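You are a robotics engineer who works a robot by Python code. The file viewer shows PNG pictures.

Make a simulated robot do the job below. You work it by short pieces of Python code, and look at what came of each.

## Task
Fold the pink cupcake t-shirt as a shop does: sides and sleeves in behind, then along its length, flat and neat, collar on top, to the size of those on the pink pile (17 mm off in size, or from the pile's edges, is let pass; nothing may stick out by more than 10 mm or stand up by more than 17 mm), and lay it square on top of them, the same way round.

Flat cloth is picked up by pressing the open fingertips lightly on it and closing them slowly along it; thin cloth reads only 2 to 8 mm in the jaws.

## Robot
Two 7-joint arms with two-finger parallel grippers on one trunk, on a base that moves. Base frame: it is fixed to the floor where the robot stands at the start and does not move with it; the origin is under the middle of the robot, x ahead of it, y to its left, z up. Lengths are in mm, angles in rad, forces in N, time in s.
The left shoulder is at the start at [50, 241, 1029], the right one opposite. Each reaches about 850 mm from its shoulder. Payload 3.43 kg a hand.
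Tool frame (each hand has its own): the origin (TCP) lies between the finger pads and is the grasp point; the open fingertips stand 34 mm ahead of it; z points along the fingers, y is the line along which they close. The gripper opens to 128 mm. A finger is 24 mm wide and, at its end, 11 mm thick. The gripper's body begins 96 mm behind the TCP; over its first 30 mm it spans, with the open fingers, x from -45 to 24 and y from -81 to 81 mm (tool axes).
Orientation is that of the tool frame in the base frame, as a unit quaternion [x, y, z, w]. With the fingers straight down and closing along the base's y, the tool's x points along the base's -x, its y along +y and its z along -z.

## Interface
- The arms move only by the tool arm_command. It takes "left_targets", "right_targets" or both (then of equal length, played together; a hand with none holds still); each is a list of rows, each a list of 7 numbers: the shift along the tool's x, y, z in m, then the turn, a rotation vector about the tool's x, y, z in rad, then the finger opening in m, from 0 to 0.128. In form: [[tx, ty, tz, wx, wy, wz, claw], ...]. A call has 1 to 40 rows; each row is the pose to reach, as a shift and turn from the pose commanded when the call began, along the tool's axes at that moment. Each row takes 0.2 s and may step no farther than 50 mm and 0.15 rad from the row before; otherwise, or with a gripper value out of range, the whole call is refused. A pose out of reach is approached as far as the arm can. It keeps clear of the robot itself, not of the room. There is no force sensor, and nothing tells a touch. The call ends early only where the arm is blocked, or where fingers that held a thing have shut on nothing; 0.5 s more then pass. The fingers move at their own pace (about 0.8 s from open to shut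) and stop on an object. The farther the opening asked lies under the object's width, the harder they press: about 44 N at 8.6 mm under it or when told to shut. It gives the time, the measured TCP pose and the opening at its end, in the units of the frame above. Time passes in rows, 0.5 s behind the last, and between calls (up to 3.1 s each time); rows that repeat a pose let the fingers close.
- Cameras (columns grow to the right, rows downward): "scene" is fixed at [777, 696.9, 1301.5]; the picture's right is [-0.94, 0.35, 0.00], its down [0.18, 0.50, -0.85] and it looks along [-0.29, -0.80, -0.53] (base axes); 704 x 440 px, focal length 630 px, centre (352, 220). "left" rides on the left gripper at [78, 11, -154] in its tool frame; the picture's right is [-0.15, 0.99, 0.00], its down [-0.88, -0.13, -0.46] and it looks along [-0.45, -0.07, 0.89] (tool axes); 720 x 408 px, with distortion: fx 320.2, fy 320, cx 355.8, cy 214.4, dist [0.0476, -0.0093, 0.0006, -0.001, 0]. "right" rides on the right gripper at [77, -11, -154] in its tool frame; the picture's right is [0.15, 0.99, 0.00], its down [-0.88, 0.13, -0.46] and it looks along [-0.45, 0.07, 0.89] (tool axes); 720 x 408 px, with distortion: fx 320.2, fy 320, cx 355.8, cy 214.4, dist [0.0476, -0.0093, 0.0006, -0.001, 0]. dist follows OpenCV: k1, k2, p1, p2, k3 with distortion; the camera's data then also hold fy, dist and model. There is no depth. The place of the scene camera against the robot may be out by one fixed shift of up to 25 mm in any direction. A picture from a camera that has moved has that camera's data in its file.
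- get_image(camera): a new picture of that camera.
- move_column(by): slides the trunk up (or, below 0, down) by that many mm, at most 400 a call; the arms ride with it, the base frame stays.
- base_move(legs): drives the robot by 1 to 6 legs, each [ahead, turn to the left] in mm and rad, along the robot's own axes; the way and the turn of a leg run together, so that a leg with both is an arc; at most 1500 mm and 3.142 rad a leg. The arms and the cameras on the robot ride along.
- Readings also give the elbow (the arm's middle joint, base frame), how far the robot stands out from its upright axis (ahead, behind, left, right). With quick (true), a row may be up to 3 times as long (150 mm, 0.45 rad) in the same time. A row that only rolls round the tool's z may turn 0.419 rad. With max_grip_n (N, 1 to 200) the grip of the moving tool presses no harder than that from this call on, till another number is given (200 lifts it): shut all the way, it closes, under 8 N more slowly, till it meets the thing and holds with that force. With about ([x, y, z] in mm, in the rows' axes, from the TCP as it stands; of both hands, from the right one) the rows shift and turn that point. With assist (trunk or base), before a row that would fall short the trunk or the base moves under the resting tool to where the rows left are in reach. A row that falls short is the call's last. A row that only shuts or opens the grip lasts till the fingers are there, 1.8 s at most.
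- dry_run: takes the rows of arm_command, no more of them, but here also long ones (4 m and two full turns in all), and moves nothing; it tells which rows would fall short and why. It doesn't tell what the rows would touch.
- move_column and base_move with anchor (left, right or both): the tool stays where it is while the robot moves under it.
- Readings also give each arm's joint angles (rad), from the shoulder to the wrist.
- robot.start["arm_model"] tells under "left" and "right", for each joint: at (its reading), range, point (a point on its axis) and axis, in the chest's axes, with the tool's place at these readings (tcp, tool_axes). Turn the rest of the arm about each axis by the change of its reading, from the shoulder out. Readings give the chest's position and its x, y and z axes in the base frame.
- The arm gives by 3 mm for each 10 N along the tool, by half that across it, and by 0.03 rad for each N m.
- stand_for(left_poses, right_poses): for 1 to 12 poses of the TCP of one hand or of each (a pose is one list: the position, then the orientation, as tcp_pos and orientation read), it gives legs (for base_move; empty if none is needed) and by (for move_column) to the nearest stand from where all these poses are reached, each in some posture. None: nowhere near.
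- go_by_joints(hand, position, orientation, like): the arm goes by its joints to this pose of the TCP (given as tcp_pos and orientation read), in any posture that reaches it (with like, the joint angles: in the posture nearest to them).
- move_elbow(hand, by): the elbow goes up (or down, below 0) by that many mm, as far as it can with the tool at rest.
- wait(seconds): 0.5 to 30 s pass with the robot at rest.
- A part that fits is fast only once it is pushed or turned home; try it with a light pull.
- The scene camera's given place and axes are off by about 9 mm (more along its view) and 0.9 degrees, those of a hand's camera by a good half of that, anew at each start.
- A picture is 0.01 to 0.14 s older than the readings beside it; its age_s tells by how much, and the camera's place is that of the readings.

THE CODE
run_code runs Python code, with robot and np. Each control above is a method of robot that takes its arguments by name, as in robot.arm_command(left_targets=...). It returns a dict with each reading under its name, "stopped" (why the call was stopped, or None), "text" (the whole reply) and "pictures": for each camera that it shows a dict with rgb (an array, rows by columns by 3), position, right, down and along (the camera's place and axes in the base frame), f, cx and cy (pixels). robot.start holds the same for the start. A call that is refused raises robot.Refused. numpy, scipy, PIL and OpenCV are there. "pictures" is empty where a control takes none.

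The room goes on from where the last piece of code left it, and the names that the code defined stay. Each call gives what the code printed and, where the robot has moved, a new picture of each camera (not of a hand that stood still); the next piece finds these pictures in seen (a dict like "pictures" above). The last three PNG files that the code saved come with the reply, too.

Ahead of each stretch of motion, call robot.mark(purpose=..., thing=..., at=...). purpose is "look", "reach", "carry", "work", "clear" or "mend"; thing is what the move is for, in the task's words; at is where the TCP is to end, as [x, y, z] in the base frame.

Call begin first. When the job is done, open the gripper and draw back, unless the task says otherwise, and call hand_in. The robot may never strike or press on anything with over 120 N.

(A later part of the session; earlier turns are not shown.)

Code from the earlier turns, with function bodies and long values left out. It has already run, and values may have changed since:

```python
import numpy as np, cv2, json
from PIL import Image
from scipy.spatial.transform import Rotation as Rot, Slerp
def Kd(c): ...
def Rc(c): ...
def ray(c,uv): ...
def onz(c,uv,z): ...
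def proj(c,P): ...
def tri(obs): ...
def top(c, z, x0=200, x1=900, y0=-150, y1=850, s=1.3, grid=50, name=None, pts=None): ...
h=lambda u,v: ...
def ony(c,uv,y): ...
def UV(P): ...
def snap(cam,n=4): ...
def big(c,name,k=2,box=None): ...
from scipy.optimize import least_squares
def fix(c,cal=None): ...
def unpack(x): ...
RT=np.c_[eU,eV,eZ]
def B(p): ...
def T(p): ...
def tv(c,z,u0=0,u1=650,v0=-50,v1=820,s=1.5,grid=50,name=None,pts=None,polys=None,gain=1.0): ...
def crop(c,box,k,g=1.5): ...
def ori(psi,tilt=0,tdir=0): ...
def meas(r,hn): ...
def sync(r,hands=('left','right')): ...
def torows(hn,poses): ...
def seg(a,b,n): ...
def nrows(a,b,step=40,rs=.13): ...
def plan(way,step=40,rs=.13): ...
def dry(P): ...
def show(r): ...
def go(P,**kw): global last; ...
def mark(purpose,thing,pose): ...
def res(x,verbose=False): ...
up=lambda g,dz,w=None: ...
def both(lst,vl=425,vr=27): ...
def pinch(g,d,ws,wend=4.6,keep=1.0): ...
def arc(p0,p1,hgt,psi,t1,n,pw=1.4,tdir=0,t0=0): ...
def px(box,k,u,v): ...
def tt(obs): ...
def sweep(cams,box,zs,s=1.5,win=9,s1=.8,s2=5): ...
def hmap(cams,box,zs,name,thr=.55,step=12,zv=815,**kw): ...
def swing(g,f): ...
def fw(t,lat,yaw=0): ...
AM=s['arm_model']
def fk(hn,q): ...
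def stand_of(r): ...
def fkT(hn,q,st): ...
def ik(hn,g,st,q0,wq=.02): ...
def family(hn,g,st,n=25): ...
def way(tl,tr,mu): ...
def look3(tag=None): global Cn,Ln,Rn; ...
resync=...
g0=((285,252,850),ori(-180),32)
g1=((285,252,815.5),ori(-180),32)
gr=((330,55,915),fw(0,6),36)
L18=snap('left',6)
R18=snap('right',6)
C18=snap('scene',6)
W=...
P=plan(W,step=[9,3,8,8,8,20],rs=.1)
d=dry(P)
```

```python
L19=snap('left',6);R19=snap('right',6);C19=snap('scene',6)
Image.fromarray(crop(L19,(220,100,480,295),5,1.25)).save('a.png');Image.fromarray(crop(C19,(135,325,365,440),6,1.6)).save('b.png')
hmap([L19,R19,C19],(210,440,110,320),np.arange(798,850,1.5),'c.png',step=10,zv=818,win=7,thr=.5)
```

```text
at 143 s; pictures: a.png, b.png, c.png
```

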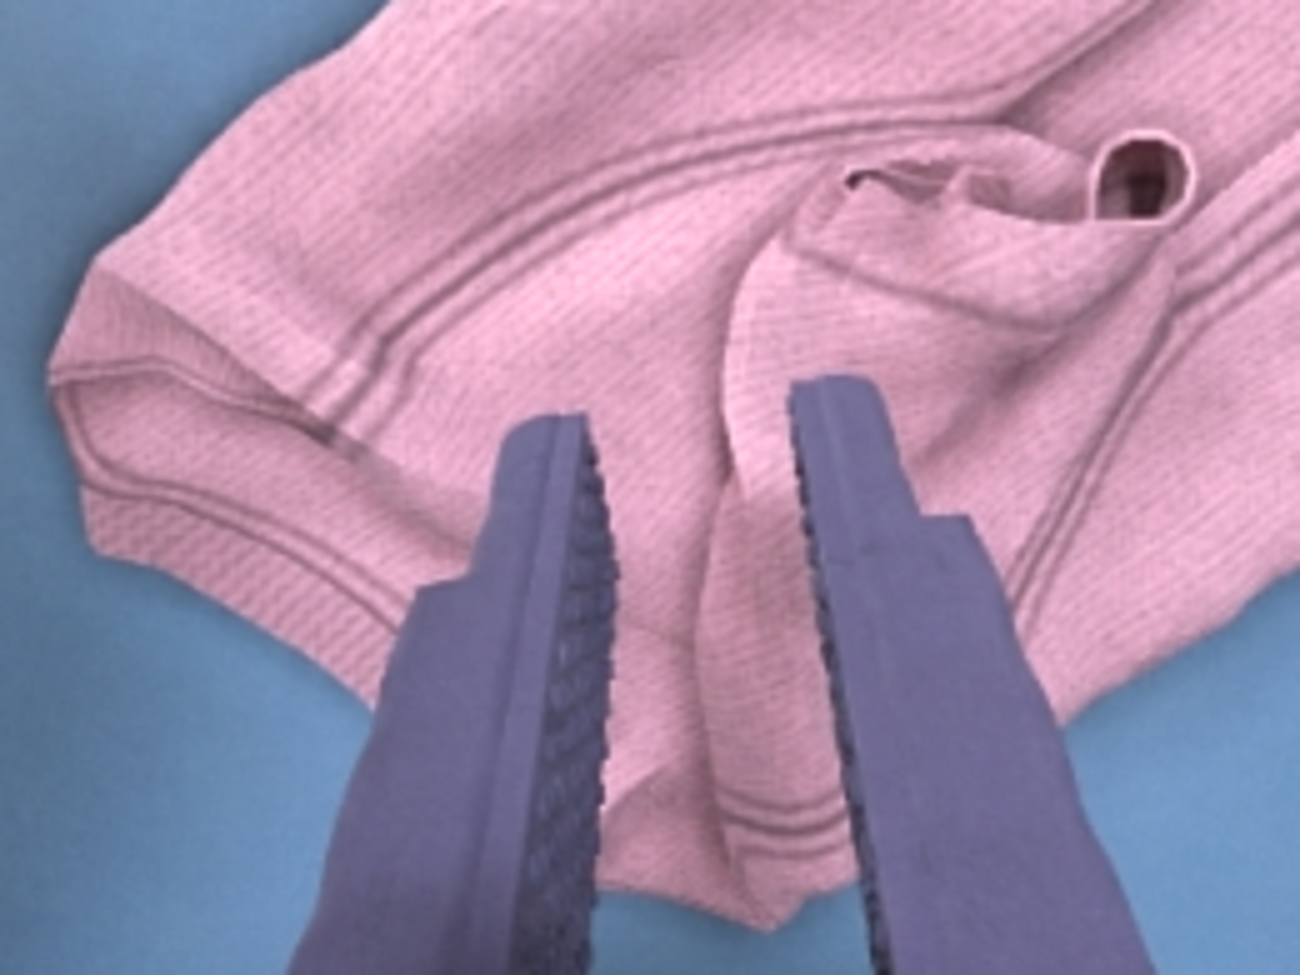

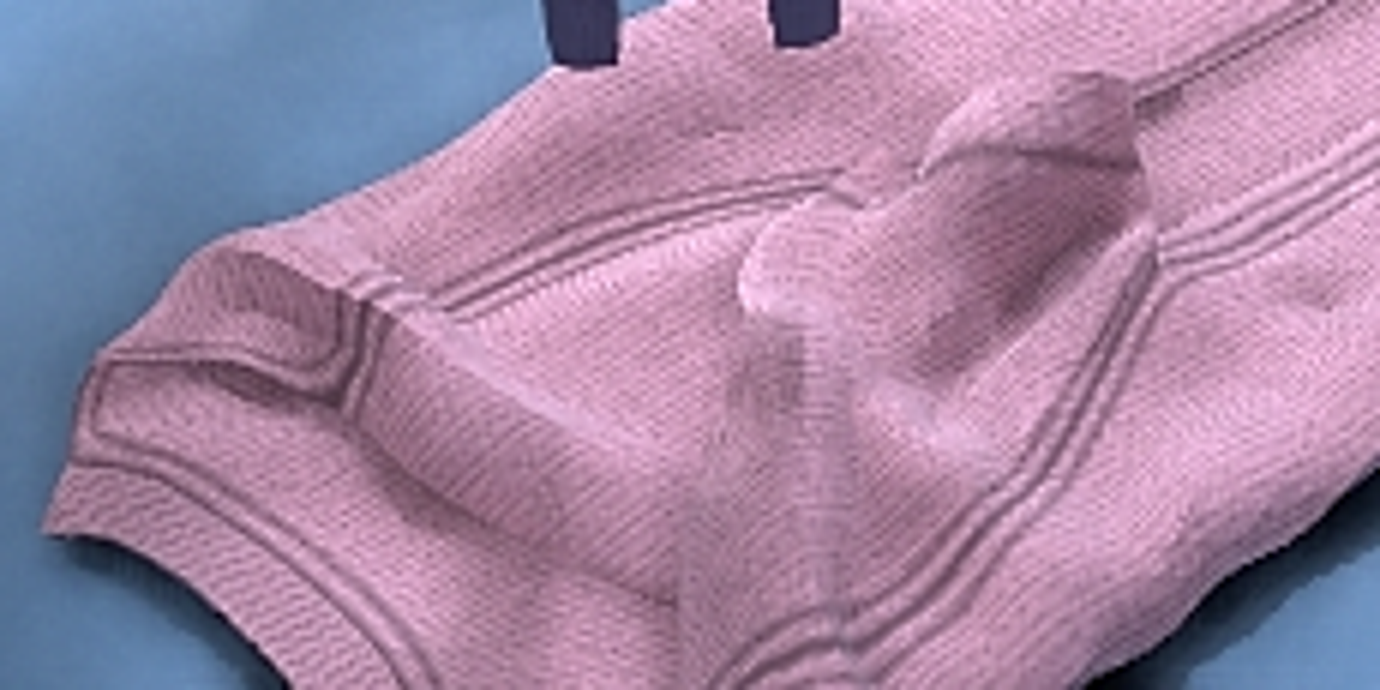

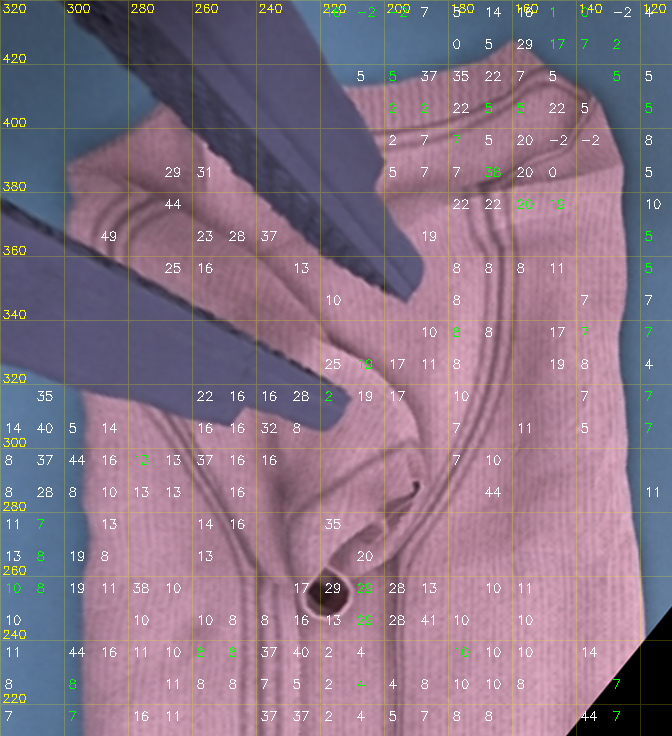

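```python
o=ori(-102)
P=plan({'left':[((291,204,845),o,13),((290,203,816),o,13)]},step=[20,10])
P['left']+=[((290,203,815.5-1.0*i/7),o,w) for i,w in enumerate((24,36,48,60,72,84,96,96))]
e=P['left'][-1];P['left']+=seg(e,up(e,40),3)
d=dry(P)
if 'every row' in d['text']:
    mark("mend","pink cupcake t-shirt",e);r=go(P)
    W={'left':[((338,280,850),fw(8,-4),14),((345,279,815),fw(10,-4),14),((408,279,813.5),fw(10,-4),14),((385,290,880),fw(6,-6),14)],
       'right':[((345,150,850),fw(8,9),14),((352,160,813.5),fw(10,9),14),((420,160,812.5),fw(10,9),14),((385,140,880),fw(6,9),14)]}
    P=plan(W,step=[30,12,10,25]);d=dry(P)
    if 'every row' in d['text']:
        mark("mend","pink cupcake t-shirt",W['left'][2]);r=go(P);look3()
        tv(Ln,812,180,470,110,330,s=3.5,grid=20,name='a.png');tv(Rn,812,180,470,100,330,s=3.5,grid=20,name='b.png');Image.fromarray(crop(Cn,(110,220,540,440),3,1.4)).save('c.png')
```

```text
every row is in reach
left tip [290.1 203.3 854.6] err [0.1 0.3 0.1] rot err [ 0.002 -0.003 -0.002] w 96.4 elbow [ 111.  445. 1125.] q [1.899, 0.072, -1.794, 1.115, -1.196, 1.543, -0.784]
right tip [330.1  54.9 915. ] err [ 0.1 -0.1 -0. ] rot err [0.    0.001 0.001] w 35.9 elbow [  72. -128. 1184.] q [2.152, 0.342, -2.15, 1.108, -0.841, 1.471, 2.159]
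stopped None t 151.4 chest [-234.  199. 1029.] [630.0, 280.0, 310.0, 400.0]
every row is in reach
left tip [385.1 290.  880. ] err [ 0.1 -0.  -0. ] rot err [-0.001  0.001  0.001] w 14.1 elbow [ 110.  486. 1117.] q [1.874, 0.206, -1.778, 0.888, -1.232, 1.503, -0.915]
right tip [385.  140.3 879.9] err [ 0.   0.3 -0.1] rot err [-0.001 -0.001 -0.002] w 13.8 elbow [ 103.  -64. 1148.] q [1.997, 0.131, -2.087, 0.878, -0.894, 1.346, 2.18]
stopped None t 155.7 chest [-234.  199. 1030.] [670.0, 280.0, 360.0, 340.0]
at 156 s; pictures: scene, right, left, a.png, b.png, c.png
```

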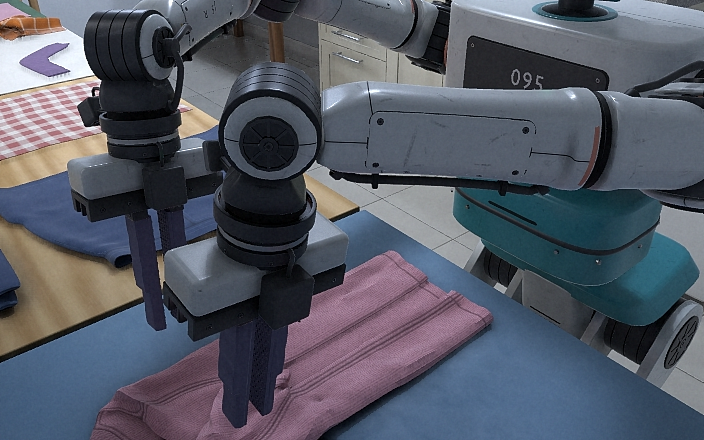

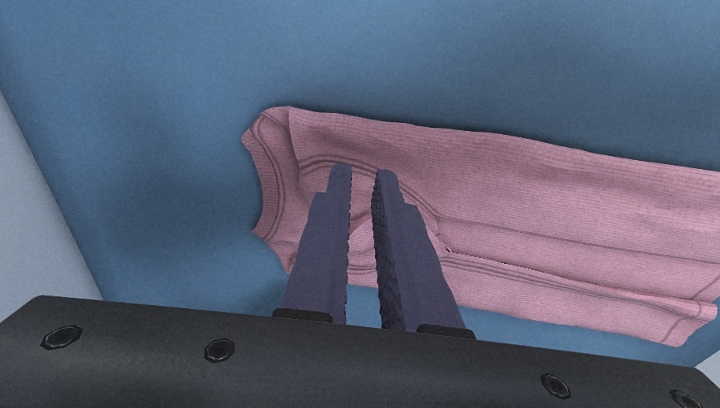

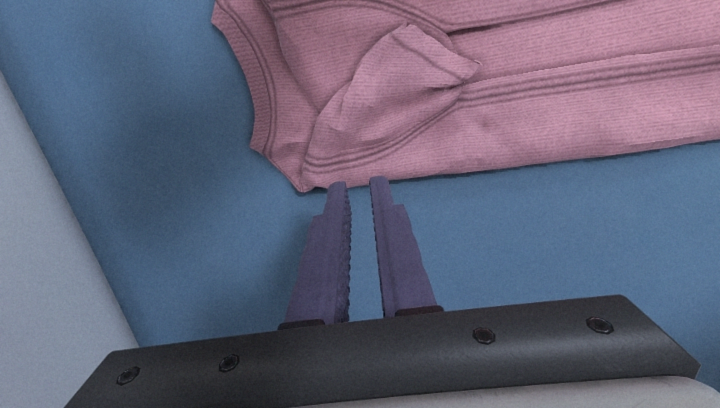

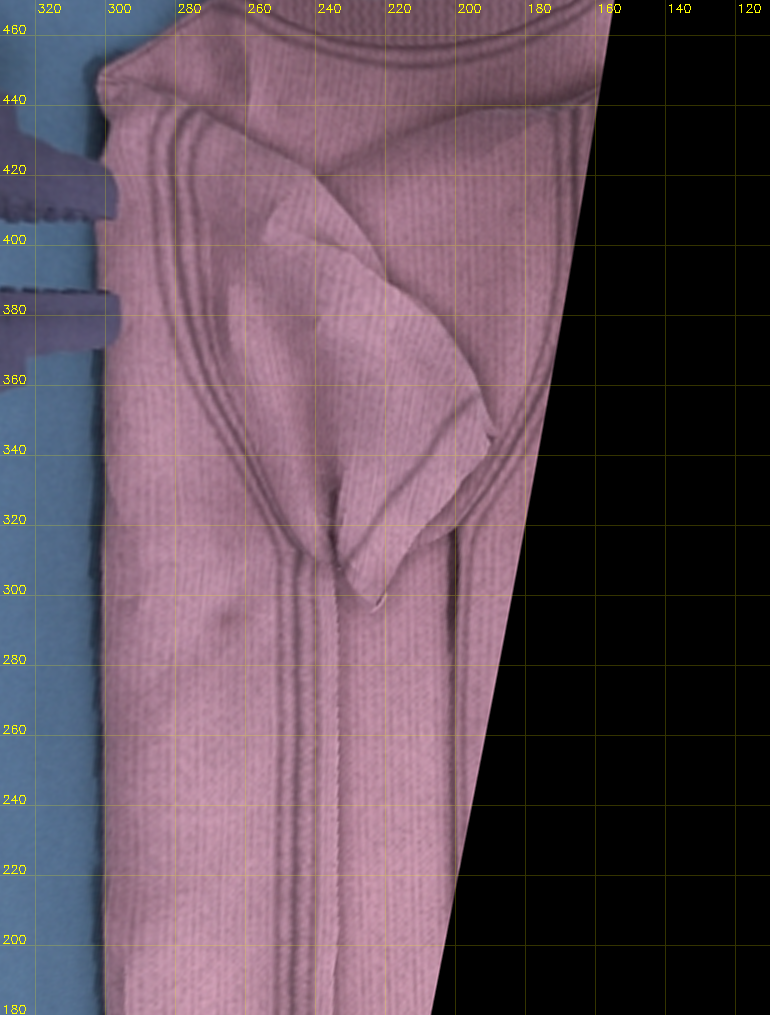

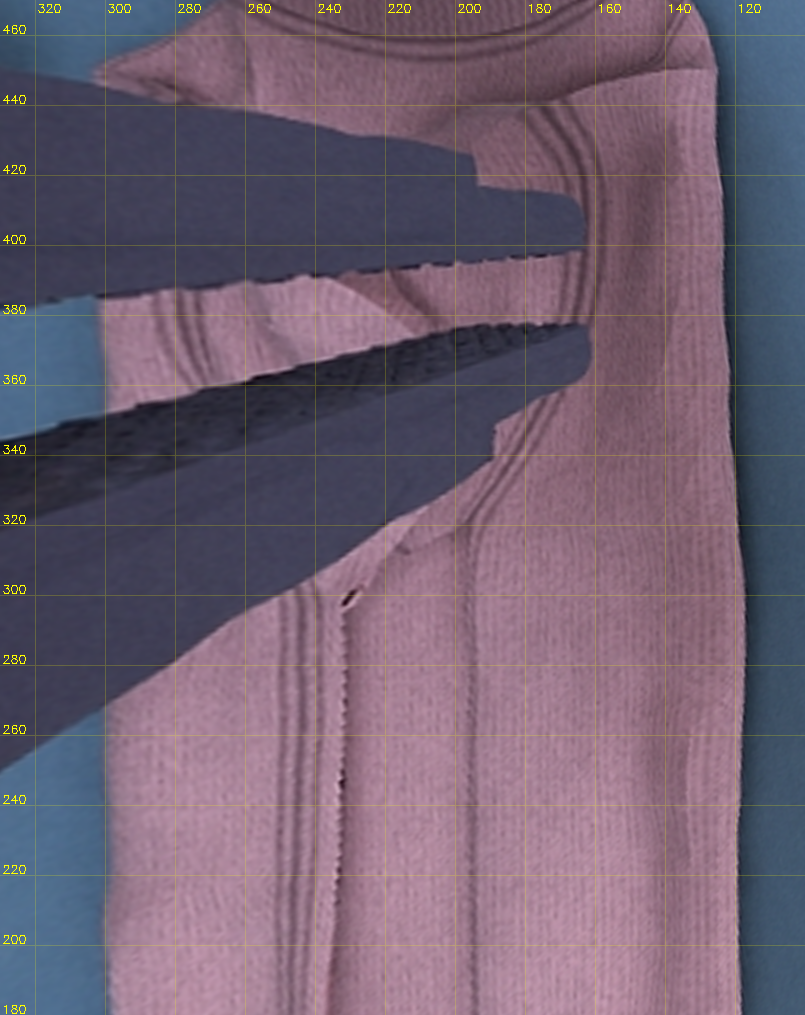

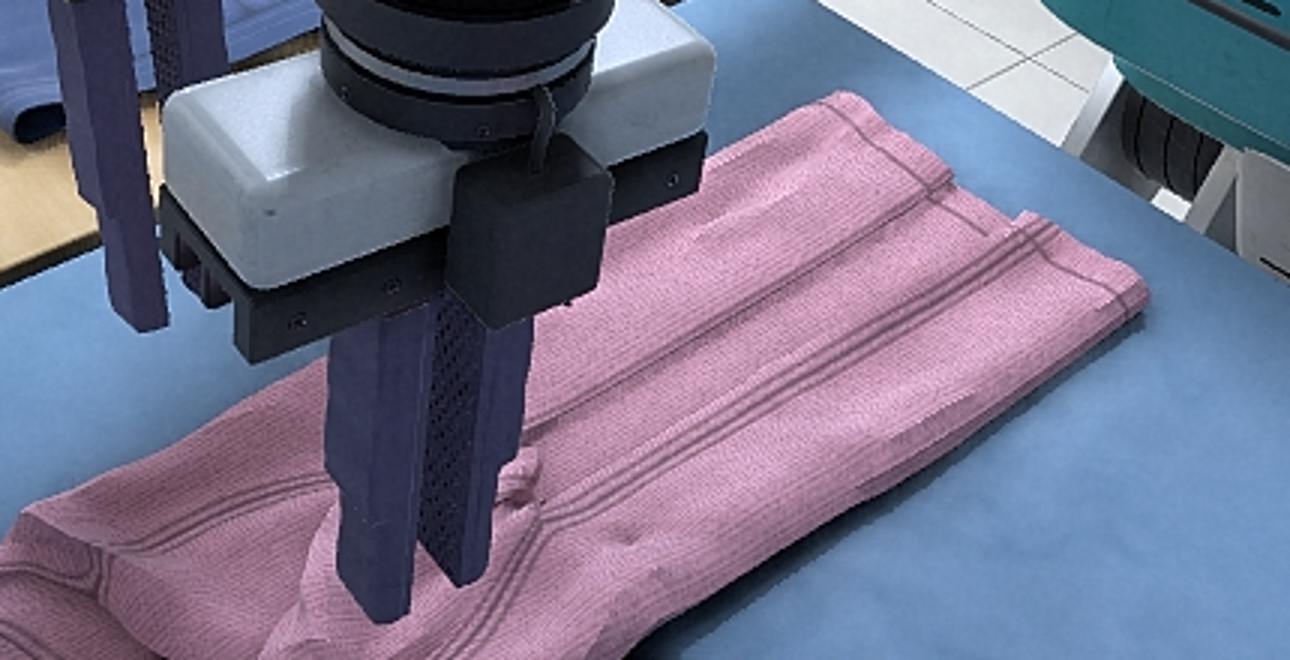

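```python
L20=snap('left',4);R20=snap('right',4);C20=snap('scene',4)
tv(R20,808,30,510,100,330,s=2.4,grid=20,name='a.png');tv(C20,808,-10,510,100,330,s=2.3,grid=20,name='b.png',gain=1.3)
hmap([L20,R20,C20],(280,500,110,320),np.arange(798,850,1.5),'c.png',step=10,zv=815,win=7,thr=.5)
print(T(onz(fix(C20),[(437,254),(460,270),(500,294)],800)).round(1))
```

```text
[[  3.9 156.8 800. ]
 [  8.2 202.8 800. ]
 [  9.  270.1 800. ]]
at 156 s; pictures: a.png, b.png, c.png
```

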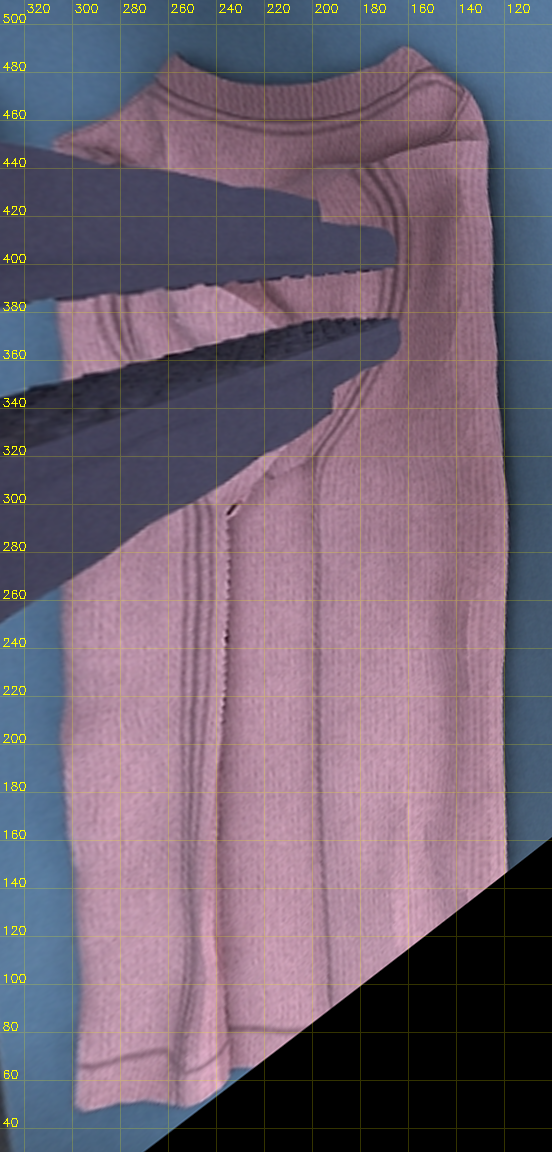

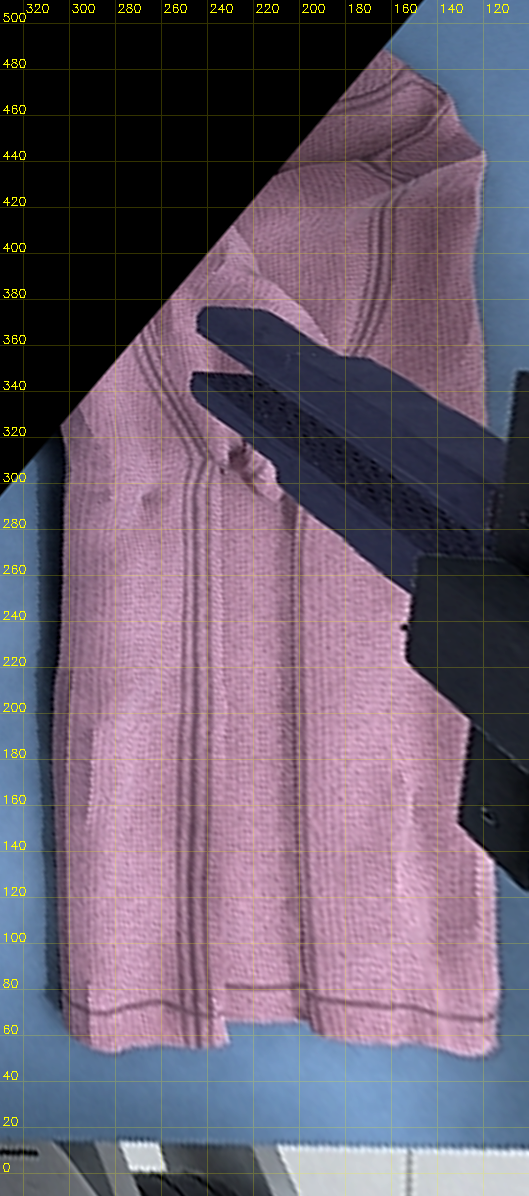

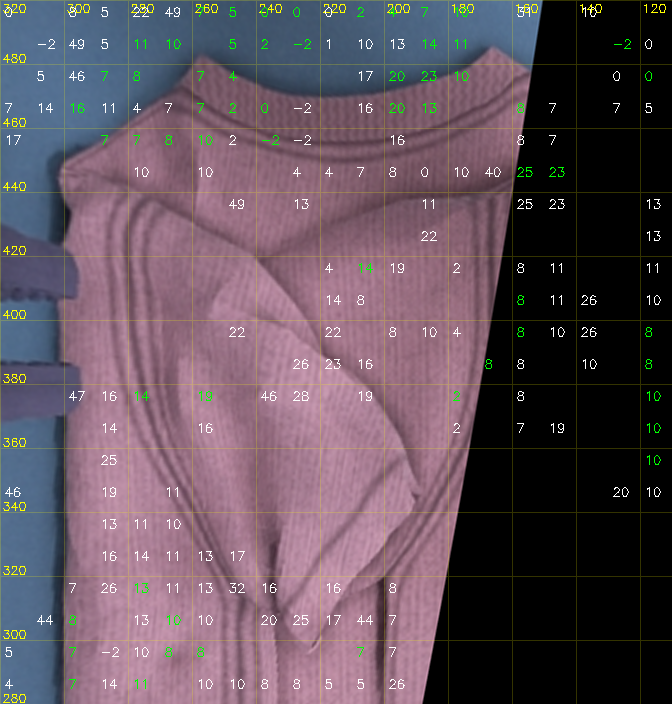

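```python
ol=fw(0,-5);orr=fw(0,7)
W={'left':[((178,274,840),ol,60),((175,274,804.6),ol,60),((88,274,804.6),ol,60),((120,290,900),fw(5,-8),60)],
   'right':[((178,146,840),orr,60),((175,146,804.8),orr,60),((88,146,804.8),orr,60),((120,100,900),fw(5,10),60)]}
P=plan(W,step=[38,10,12,28]);d=dry(P)
if 'every row' in d['text']:
    mark("work","pink cupcake t-shirt",W['left'][2]);r=go(P);look3()
    tv(Ln,808,-60,300,150,330,s=2.6,grid=20,name='a.png');tv(Rn,808,-60,420,90,330,s=2.4,grid=20,name='b.png');Image.fromarray(crop(Cn,(150,200,580,440),3,1.4)).save('c.png')
```

```text
every row is in reach
left tip [120.1 289.5 900.3] err [ 0.1 -0.5  0.3] rot err [0.002 0.    0.002] w 60.2 elbow [  28.  619. 1168.] q [2.155, 0.672, -1.714, 2.119, -1.127, 1.386, -0.171]
right tip [120.3  99.9 900.3] err [ 0.3 -0.1  0.3] rot err [ 0.001  0.003 -0.004] w 60.0 elbow [ -25. -212. 1236.] q [2.536, 0.637, -2.147, 2.15, -0.901, 1.096, 2.763]
stopped None t 160.7 chest [-234.  199. 1030.] [410.0, 280.0, 480.0, 480.0]
at 161 s; pictures: scene, right, left, a.png, b.png, c.png
```

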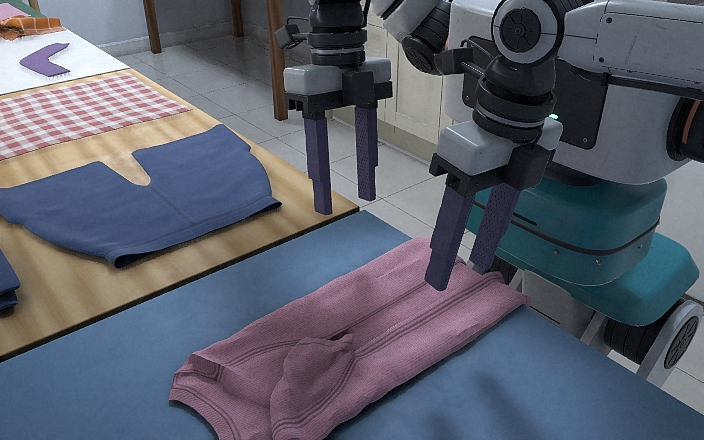

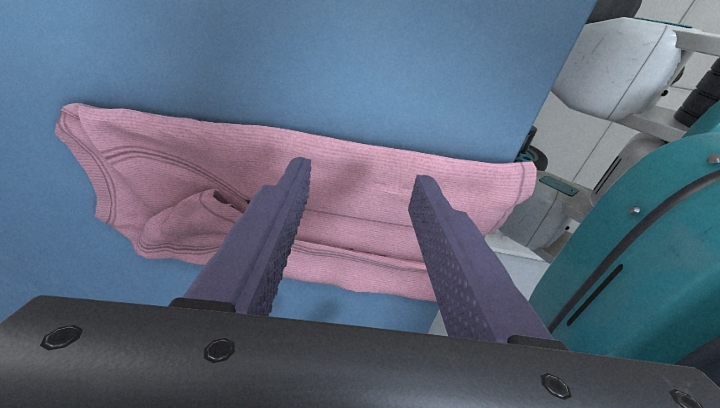

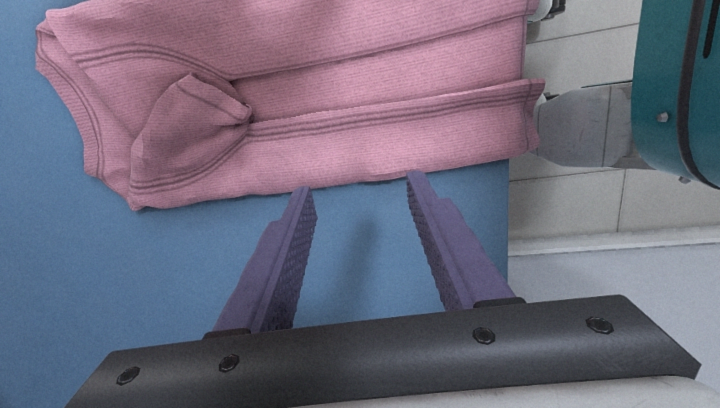

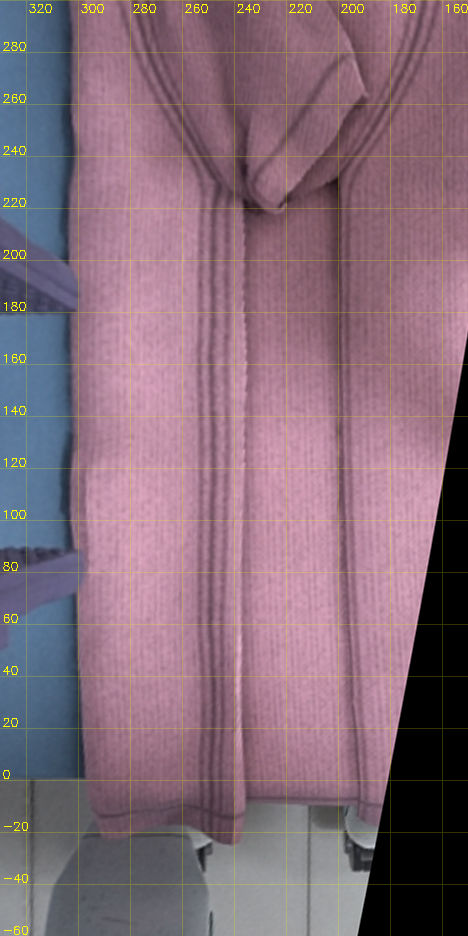

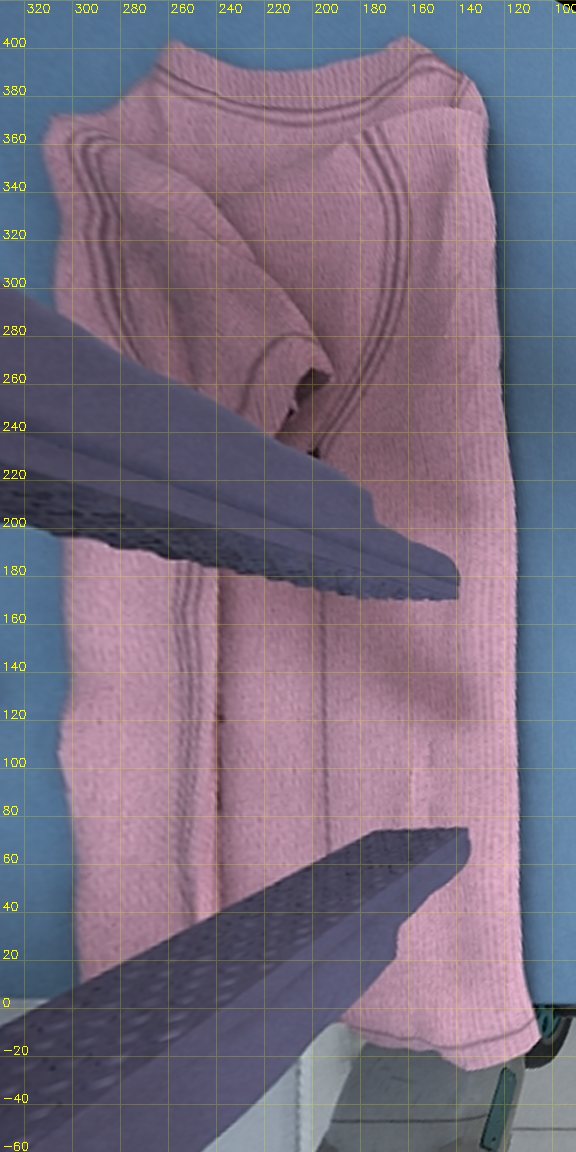

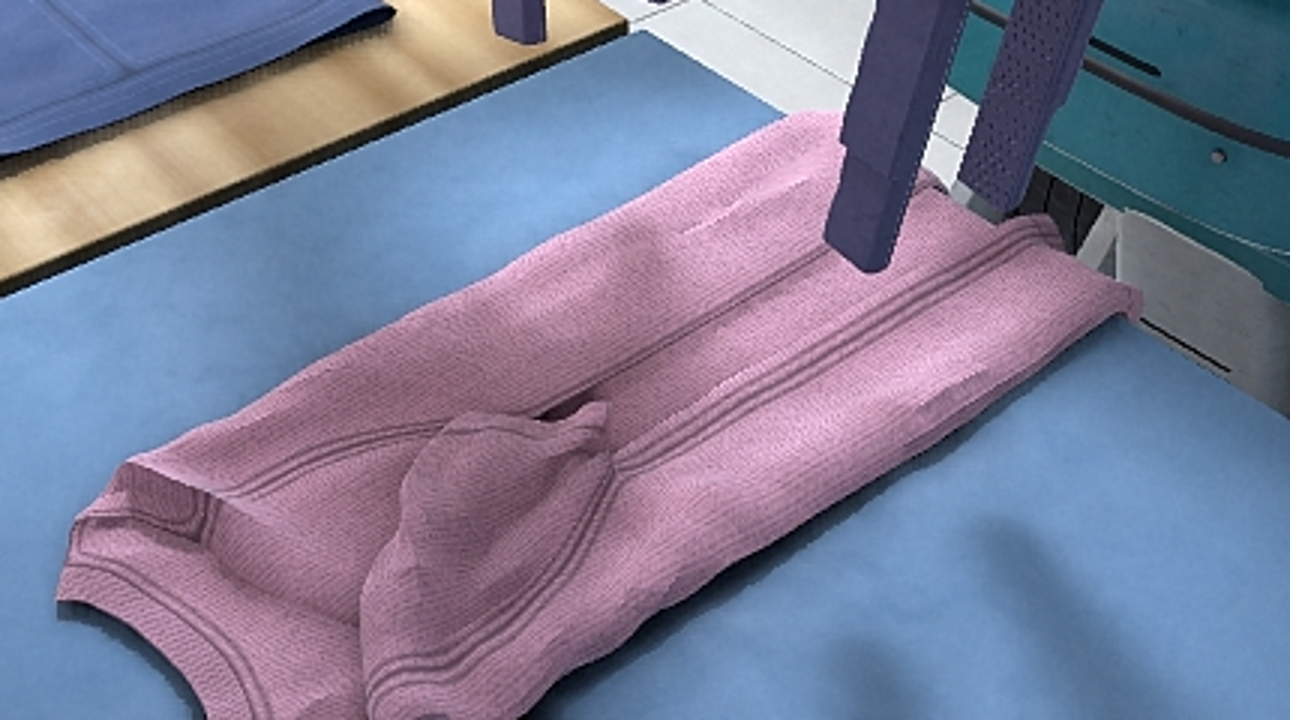

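```python
def fwR(t,lat,yaw=0):
    return Rot.from_rotvec([0,0,np.radians(yaw)])*Rot.from_rotvec([0,-np.radians(t),0])*ori(90,abs(lat),np.sign(lat)*90)
gl=((-60,279,800),fw(85,-15),80);gr=((-60,135,800),fwR(85,15),80)
mark("reach","pink cupcake t-shirt",gl)
r=robot.base_move(legs=[[-350,0]]);last=r;resync();show(r)
W={'left':[((-170,310,890),fw(25,-12),70),((-110,300,860),fw(52,-15),80),gl],
   'right':[((-170,70,890),Rot.from_rotvec([0,-np.radians(25),0])*ori(5,8,90),70),((-110,100,860),fwR(52,15),80),gr]}
P=plan(W,rs=.147);print(len(P['left']));d=dry(P)
```

```text
left tip [-234.6  289.5  899.7] err [0. 0. 0.] rot err [0. 0. 0.] w 60.2 elbow [-329.  618. 1168.] q [2.155, 0.675, -1.716, 2.121, -1.129, 1.386, -0.169]
right tip [-233.3   99.3  899.9] err [0. 0. 0.] rot err [0. 0. 0.] w 60.0 elbow [-377. -213. 1237.] q [2.538, 0.635, -2.147, 2.152, -0.902, 1.094, 2.765]
stopped None t 163.1 chest [-588.  196. 1029.] [410.0, 280.0, 480.0, 480.0]
28
left hand would fall short: row 26, 27, 28 (row 26: joint 4, 5 at its end (1 is at the shoulder); short by 23.0 mm and 0.14 rad; another posture of the arm reaches the last pose; with assist the robot looks for a place from which the rows are in reach)
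right hand would fall short: row 23, 24, 25, 26, 27 (row 23: joint 3, 7 at its end (1 is at the shoulder); short by 2.0 mm and 2.199 rad; another posture of the arm reaches the last pose; with assist the robot looks for a place from which the rows are in reach)
at 163 s; pictures: scene, right, left
```

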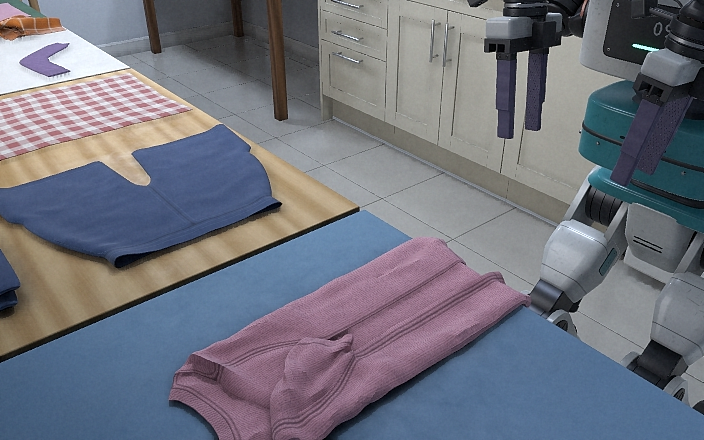

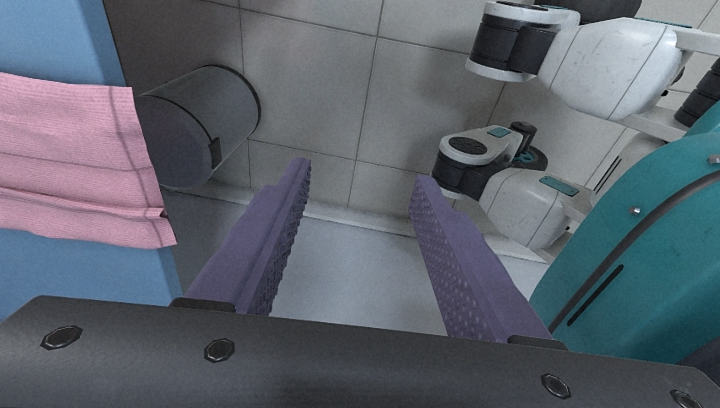

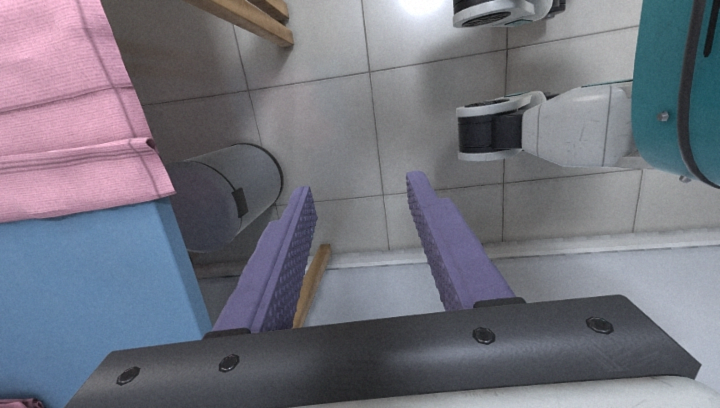

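```python
L21=snap('left',4);R21=snap('right',4)
st=stand_of(last)
for t in (60,75,88):
    print('left',t);family('left',((-8,279,805),fw(t,-15)),st,14)
Image.fromarray(crop(L21,(60,0,220,260),4,1.2)).save('a.png');Image.fromarray(crop(R21,(70,60,230,300),4,1.2)).save('b.png')
```

```text
left 60
   [ 1.99  0.48 -2.4   2.12  0.2  -0.95 -2.44] [-279.  573. 1131.]
   [ 1.16  0.75 -1.44  2.12  0.24 -1.12  2.99] [-321.  637.  935.]
   [ 0.89  0.69 -1.14  2.12  0.22 -1.17  2.76] [-342.  623.  878.]
   [ 0.83  0.67 -1.07  2.12  0.21 -1.19  2.7 ] [-348.  618.  864.]
   [ 0.57  0.5  -0.77  2.12  0.17 -1.24  2.41] [-379.  577.  803.]
   [ 0.17 -0.39 -0.1   2.12 -0.07 -1.3   1.36] [-470.  318.  751.]
   [ 0.23 -0.1  -0.27  2.12  0.01 -1.31  1.67] [-451.  401.  734.]
left 75
   [ 1.43  0.69 -1.99  2.12 -0.25 -1.18 -2.78] [-296.  625.  986.]
   [ 1.24  0.74 -1.77  2.12 -0.26 -1.14 -2.94] [-315.  635.  947.]
   [ 1.18  0.75 -1.7   2.12 -0.27 -1.12 -2.99] [-321.  637.  935.]
   [ 0.89  0.74 -1.39  2.12  2.85  1.07 -0.07] [-352.  635.  880.]
   [-0.04 -0.39 -0.1   2.12  0.09 -0.86  1.15] [-530.  318.  743.]
   [-0.04 -0.39 -0.1   2.12  0.09 -0.86  1.15] [-530.  318.  743.]
   [ 0.11  0.15 -0.43  2.12 -0.11 -0.86  1.92] [-489.  475.  725.]
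left 88
   [ 1.49  0.55 -2.27  2.02 -0.54 -1.39 -2.51] [-272.  590.  994.]
   [ 1.2   0.69 -1.92  2.02  2.49  1.23  0.39] [-311.  623.  931.]
   [ 1.19  0.69 -1.91  2.02 -0.65 -1.23 -2.76] [-311.  623.  930.]
   [ 0.85  0.73 -1.51  2.02 -0.71 -1.06 -2.99] [-358.  631.  868.]
   [ 0.43  0.62 -1.03  2.02 -0.73 -0.82  2.97] [-422.  607.  797.]
   [ 0.43  0.62 -1.02  2.02  2.41  0.82 -0.18] [-424.  606.  795.]
   [-0.14 -0.39 -0.06  2.02  0.49 -0.51  0.73] [-559.  318.  743.]
   [-0.14 -0.39 -0.06  2.02 -2.66  0.51 -2.41] [-559.  318.  743.]
   [-0.13 -0.28 -0.13  2.02  0.35 -0.46  0.97] [-558.  351.  732.]
   [-0.02  0.11 -0.4   2.02  2.85  0.45 -1.2 ] [-529.  466.  720.]
at 163 s; pictures: a.png, b.png
```

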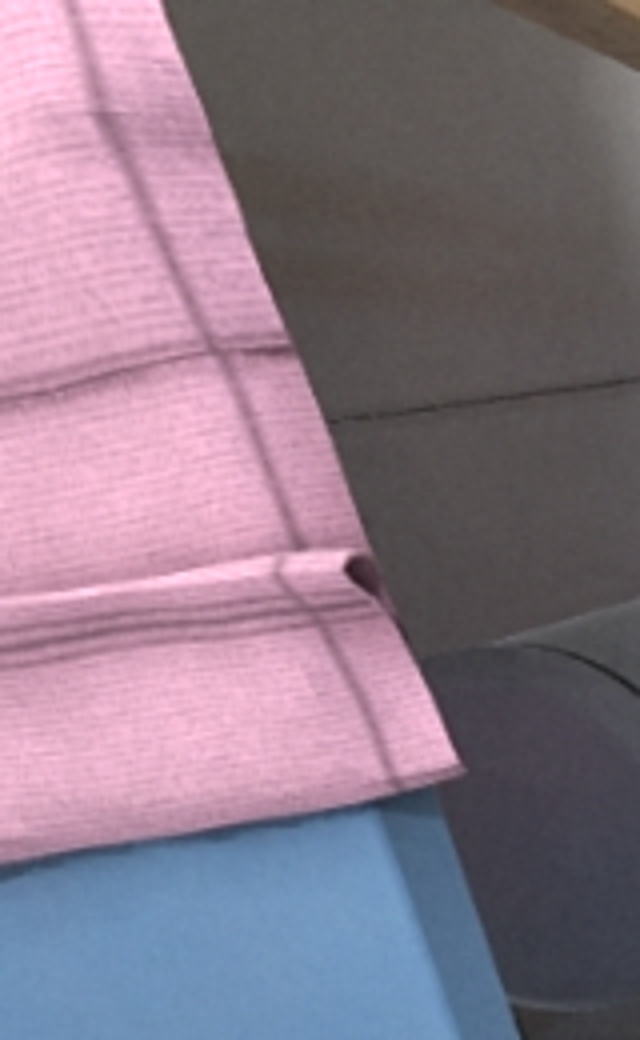

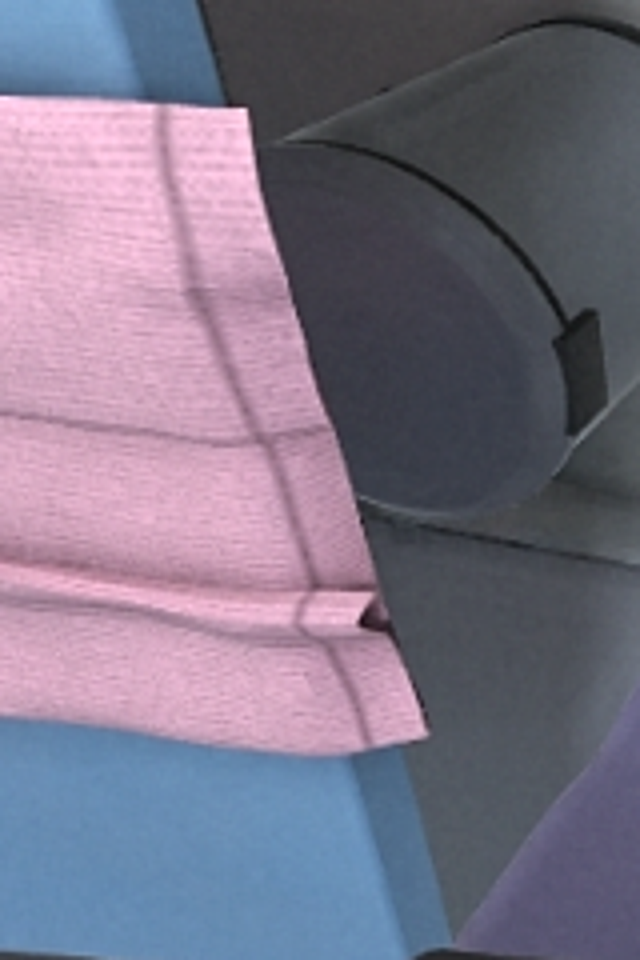

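```python
bL=(60,0);bR=(70,60)
print('left corner',tt([(L21,px(bL,4,465,770)),(R21,px(bR,4,429,737))]))
print('left stitch',tt([(L21,px(bL,4,400,785)),(R21,px(bR,4,371,745))]))
print('flap1 end',tt([(L21,px(bL,4,296,347)),(R21,px(bR,4,331,428))]))
print('flap1 stitch',tt([(L21,px(bL,4,218,350)),(R21,px(bR,4,267,439))]))
print('edge',T(onz(fix(L21),[px(bL,4,385,830),px(bL,4,455,1020)],800)).round(1),T(onz(fix(R21),[px(bR,4,110,10),px(bR,4,360,780)],800)).round(1))
def onU(c,uv,U):
    c=fix(c);v=ray(c,uv)@RT;p=T(c['position']);return p+v*((U-p[0])/v[:,0])[:,None]
print('slab bottom',onU(L21,[px(bL,4,455,840),px(bL,4,515,1020)],-2).round(1),onU(R21,[px(bR,4,205,20)],-2).round(1))
print('right corner',[onU(R21,[px(bR,4,248,108)],U).round(1) for U in(-15,-22,-28)])
def swivel_best(hn,g,st,sign):
    rg=np.array(AM[hn]['range']);best=[]
    for e0 in([2.3,.3,-2.3],[1.9,.55,-2.0],[1.4,.7,-1.6],[.9,.7,-1.2]):
        q0=np.r_[e0,1.9,(-2.3 if sign>0 else .6),sign*1.0,0]
        for j7 in(-2,0,2):
            q0[6]=j7;q,ep,er=ik(hn,g,st,q0,.004)
            if ep<2 and er<.01 and q[5]*sign>0 and (q[4]<0 or sign<0):best.append(q);break
    return best
for back in (0,80):
  for t,l in((60,-5),(70,-5),(78,-3),(60,-15)):
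    b_=swivel_best('left',((-8,279,805),fw(t,l)),(st[0]-[back,0,0],st[1]),1);print(back,t,l,[q.round(2).tolist() for q in b_[:2]])
```

```text
left corner (array([-26.2, 295.2, 792.5]), [[-1.3, 0.3], [1.2, -0.2]])
left stitch (array([-12.6, 295.8, 799.1]), [[-1.3, 0.3], [1.1, -0.2]])
flap1 end (array([-19.8, 191.2, 789.5]), [[-1.6, 0.1], [1.4, -0.1]])
flap1 stitch (array([-10.1, 190.8, 800.1]), [[-0.9, 0.1], [0.8, -0.1]])
edge [[ -6.3 306.8 800. ]
 [ -5.9 362.5 800. ]] [[ -5.4  93.  800. ]
 [ -5.  312.  800. ]]
slab bottom [[ -2.  319.1 772. ]
 [ -2.  375.9 773.6]] [[ -2.  101.2 771.6]]
right corner [array([[-15. , 114.6, 782.9]]), array([[-22. , 110.9, 791.8]]), array([[-28. , 107.7, 799.4]])]
0 60 -5 [[1.46, 0.59, -1.77, 2.09, -2.85, 1.35, 0.13], [1.46, 0.59, -1.77, 2.09, -2.85, 1.36, 0.13]]
0 70 -5 []
0 78 -3 []
0 60 -15 []
80 60 -5 [[1.43, 0.53, -1.69, 1.79, -2.8, 1.15, -0.01], [1.27, 0.53, -1.48, 1.79, -2.85, 1.2, -0.17]]
80 70 -5 []
80 78 -3 []
80 60 -15 [[1.35, 0.66, -1.59, 1.81, -2.79, 0.9, -0.13], [1.14, 0.64, -1.33, 1.81, -2.8, 0.96, -0.33]]
at 163 s; pictures: none, as the robot has not moved
```

```python
OL=lambda t,lat=0,yaw=0:fwR(t,lat,yaw) if lat else fwR(t,1e-6,yaw)   # left hand, camera outward
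OR=lambda t,lat=0,yaw=0:fw(t,lat,yaw) if lat else fw(t,1e-6,yaw)     # right hand, camera outward
G={'left':((-75,300,850),OL(82,-3),80),'right':((-75,112,850),OR(82,3),80)}
LIKE={}
for hn in G:
    q0=np.array(last[hn+'_joint angles']);qs=np.r_[1.7,.55,-1.9,2.15,0,-1.2,.4]
    q,ep,er=ik(hn,G[hn],st,qs,.01);LIKE[hn]=q;print(hn,q.round(2),ep,er,fkT(hn,q,st)[2][3].round())
    for f in np.linspace(0,1,7):print('   ',fkT(hn,q0+(q-q0)*f,st)[0].round())
    qq=q
    for u,z,t,sb in((-8,790,88,0),(-15,830,75,0),(40,900,55,0),(120,960,45,0),(120,960,35,170),(120,960,25,350),(200,985,10,350),(350,830,0,350)):
        qq,ep,er=ik(hn,((u,279 if hn=='left' else 135,z),(OL if hn=='left' else OR)(t),0),(st[0]+[sb,0,0],st[1]),qq,.01);print('      ',(u,z,t,sb),qq.round(2),round(ep,1),round(er,3))
```

```text
left [ 1.5   0.53 -2.11  2.35 -0.24 -1.78  0.4 ] 0.0034320618565953556 2.5215729531698867e-05 [-267.  584.  998.]
    [-235.  290.  899.]
    [-276.  166.  891.]
    [-279.   79.  931.]
    [-227.   48.  969.]
    [-143.   81.  966.]
    [-79. 172. 915.]
    [-75. 300. 850.]
       (-8, 790, 88, 0) [ 1.35  0.36 -2.15  1.92 -0.36 -1.69  0.52] 0.0 0.0
       (-15, 830, 75, 0) [ 1.51  0.45 -1.98  2.11  0.01 -1.61  0.36] 0.0 0.0
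       (40, 900, 55, 0) [ 1.7   0.49 -1.64  1.87  0.72 -1.38 -0.08] 0.0 0.0
       (120, 960, 45, 0) [ 1.77  0.31 -1.49  1.3   1.06 -1.33 -0.55] 0.0 0.0
       (120, 960, 35, 170) [ 1.87  0.48 -1.42  1.84  1.3  -1.64 -0.24] 0.0 0.0
       (120, 960, 25, 350) [ 2.01  0.49 -1.29  2.22  1.75 -1.79  0.17] 0.0 0.0
       (200, 985, 10, 350) [ 1.95  0.42 -1.32  1.67  1.8  -1.88 -0.26] 0.0 0.0
       (350, 830, 0, 350) [ 1.68  0.14 -1.52  0.89  1.61 -1.69 -0.83] 0.0 0.0
right [ 1.49  0.48 -2.09  2.33 -0.21 -1.84  0.4 ] 0.0035774253666756876 2.6465017481451513e-05 [-252. -168.  996.]
    [-233.   99.  900.]
    [-245.  221.  892.]
    [-231.  304.  920.]
    [-182.  331.  949.]
    [-117.  300.  947.]
    [-71. 220. 907.]
    [-75. 112. 850.]
       (-8, 790, 88, 0) [ 1.35  0.31 -2.14  1.89 -0.32 -1.73  0.52] 0.0 0.0
       (-15, 830, 75, 0) [ 1.5   0.4  -1.96  2.09  0.03 -1.66  0.36] 0.0 0.0
       (40, 900, 55, 0) [ 1.68  0.45 -1.61  1.86  0.71 -1.43 -0.07] 0.0 0.0
       (120, 960, 45, 0) [ 1.76  0.28 -1.46  1.29  1.03 -1.36 -0.53] 0.0 0.0
       (120, 960, 35, 170) [ 1.84  0.43 -1.39  1.82  1.28 -1.69 -0.21] 0.0 0.0
       (120, 960, 25, 350) [ 1.98  0.42 -1.26  2.19  1.73 -1.83  0.22] 0.0 0.0
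       (200, 985, 10, 350) [ 1.92  0.37 -1.28  1.66  1.77 -1.91 -0.22] 0.0 0.0
       (350, 830, 0, 350) [ 1.66  0.12 -1.48  0.88  1.58 -1.7  -0.79] 0.0 0.0
at 163 s; pictures: none, as the robot has not moved
```

```python
def jpath(hn,qs,ns,w=80):
    out=[]
    for a_,b_,n in zip(qs[:-1],qs[1:],ns):
        for f in np.arange(1,n+1)/n:
            p,R,_=fkT(hn,a_+(b_-a_)*f,st);out.append((p,Rot.from_matrix(R),w))
    return out
MID={}
for hn,tipm in(('left',(-85,300,905)),('right',(-85,100,905))):
    q0=np.array(last[hn+'_joint angles']);j57=(-.7,.15) if hn=='left' else(-.6,1.5)
    def f(x):
        q=np.r_[x,j57[0],0,j57[1]];return np.r_[(fkT(hn,q,st)[0]-tipm)/50,.3*(x-np.array([1.95,.72,-1.9,1.9]))]
    x=least_squares(f,q0[:4]).x;MID[hn]=np.r_[x,j57[0],0,j57[1]]
    p,R,pts=fkT(hn,MID[hn],st);print(hn,MID[hn].round(2),p.round(),'elbow',pts[3].round(),'wrist',pts[5].round())
G={'left':((-70,290,820),OL(84,-3),80),'right':((-70,125,820),OR(84,3),80)}
JP={}
for hn in G:
    q,_,_=ik(hn,G[hn],st,LIKE[hn],.01);LIKE[hn]=q
    JP[hn]=jpath(hn,[np.array(last[hn+'_joint angles']),MID[hn],q],[17,17])
    print(hn,[tuple(int(v) for v in p[0]) for p in JP[hn][::3]],max((a_[1].inv()*b_[1]).magnitude() for a_,b_ in zip(JP[hn][:-1],JP[hn][1:])))
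dry(JP);
```

```text
left [ 1.86  1.25 -2.1   2.2  -0.7   0.    0.15] [-84. 300. 905.] elbow [-431.  728. 1052.] wrist [-241.  508.  974.]
right [ 1.86  1.27 -2.1   2.21 -0.6   0.    1.5 ] [-84. 100. 905.] elbow [-424. -334. 1051.] wrist [-238. -111.  973.]
left [(-237, 278, 893), (-236, 246, 886), (-221, 224, 891), (-190, 218, 902), (-146, 235, 910), (-99, 279, 908), (-65, 284, 904), (-43, 270, 897), (-30, 264, 881), (-30, 267, 861), (-43, 276, 838), (-69, 290, 820)] 0.12390218390736053
right [(-234, 114, 896), (-229, 153, 895), (-212, 177, 904), (-180, 181, 915), (-140, 162, 919), (-97, 119, 910), (-62, 114, 901), (-37, 129, 889), (-24, 137, 872), (-25, 139, 852), (-40, 134, 833), (-70, 124, 820)] 0.10014600208341096
every row is in reach
at 163 s; pictures: scene
```

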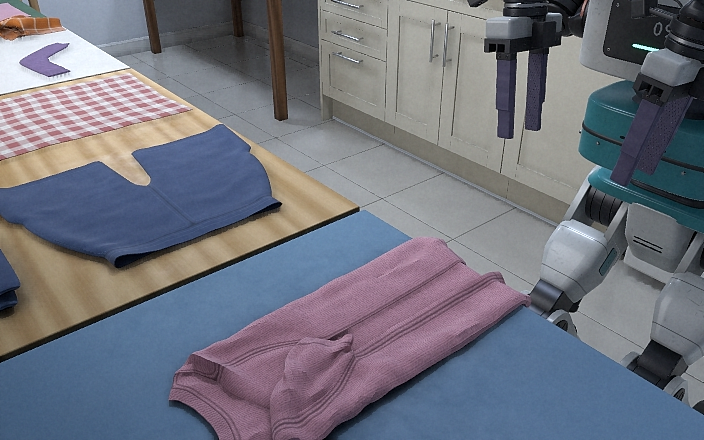

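```python
for hn,tipm,j57 in(('left',(0,285,945),(-.9,-.1)),('right',(0,75,945),(-.7,1.7))):
    q0=np.array(last[hn+'_joint angles'])
    def f(x):
        q=np.r_[x,j57[0],.25,j57[1]];return np.r_[(fkT(hn,q,st)[0]-tipm)/30,.5*(x[2]+2.05)]
    x=least_squares(f,q0[:4]).x;MID[hn]=np.r_[x,j57[0],.25,j57[1]]
    p,R,pts=fkT(hn,MID[hn],st);print(hn,MID[hn].round(2),p.round(),'elbow',pts[3].round(),'wrist',pts[5].round())
GM={hn:(fkT(hn,MID[hn],st)[0],Rot.from_matrix(fkT(hn,MID[hn],st)[1]),70) for hn in MID}
P1=plan({k:[v] for k,v in GM.items()},rs=.14);print(len(P1['left']))
G={'left':((-70,290,825),OL(84,-3),80),'right':((-70,122,825),OR(84,3),80)}
def phase2(qa,n1=5):
    out={}
    for hn in G:
        q=qa[hn].copy();q[5]=-.4;out[hn]=jpath(hn,[qa[hn],q],[n1],75)
    n=max(nrows(out[k][-1],G[k],40,.14) for k in G)
    return {k:out[k]+seg(out[k][-1],G[k],n) for k in G}
P2=phase2(MID)
for k in G:print([tuple(int(v) for v in p[0]) for p in P2[k][::2]])
dry({k:P1[k]+P2[k] for k in G});
```

```text
left [ 2.    0.97 -2.05  1.87 -0.9   0.25 -0.1 ] [  0. 285. 945.] elbow [-366.  686. 1100.] wrist [-148.  485. 1050.]
right [ 1.98  1.11 -2.05  1.89 -0.7   0.25  1.7 ] [  0.  75. 945.] elbow [-387. -312. 1082.] wrist [-154. -127. 1036.]
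11
[(19, 287, 974), (49, 301, 1035), (67, 328, 1097), (39, 320, 1043), (12, 313, 988), (-15, 305, 934), (-42, 297, 879), (-70, 290, 825)]
[(23, 64, 969), (60, 35, 1020), (83, -5, 1072), (52, 20, 1023), (22, 45, 973), (-8, 71, 924), (-39, 96, 874), (-70, 122, 825)]
left hand would fall short: row 21, 22, 23, 24, 25, 26 (row 21: the arm would meet the robot's body; short by 12.0 mm and 0.052 rad; another posture of the arm reaches the last pose; with assist the robot looks for a place from which the rows are in reach)
at 163 s; pictures: scene
```

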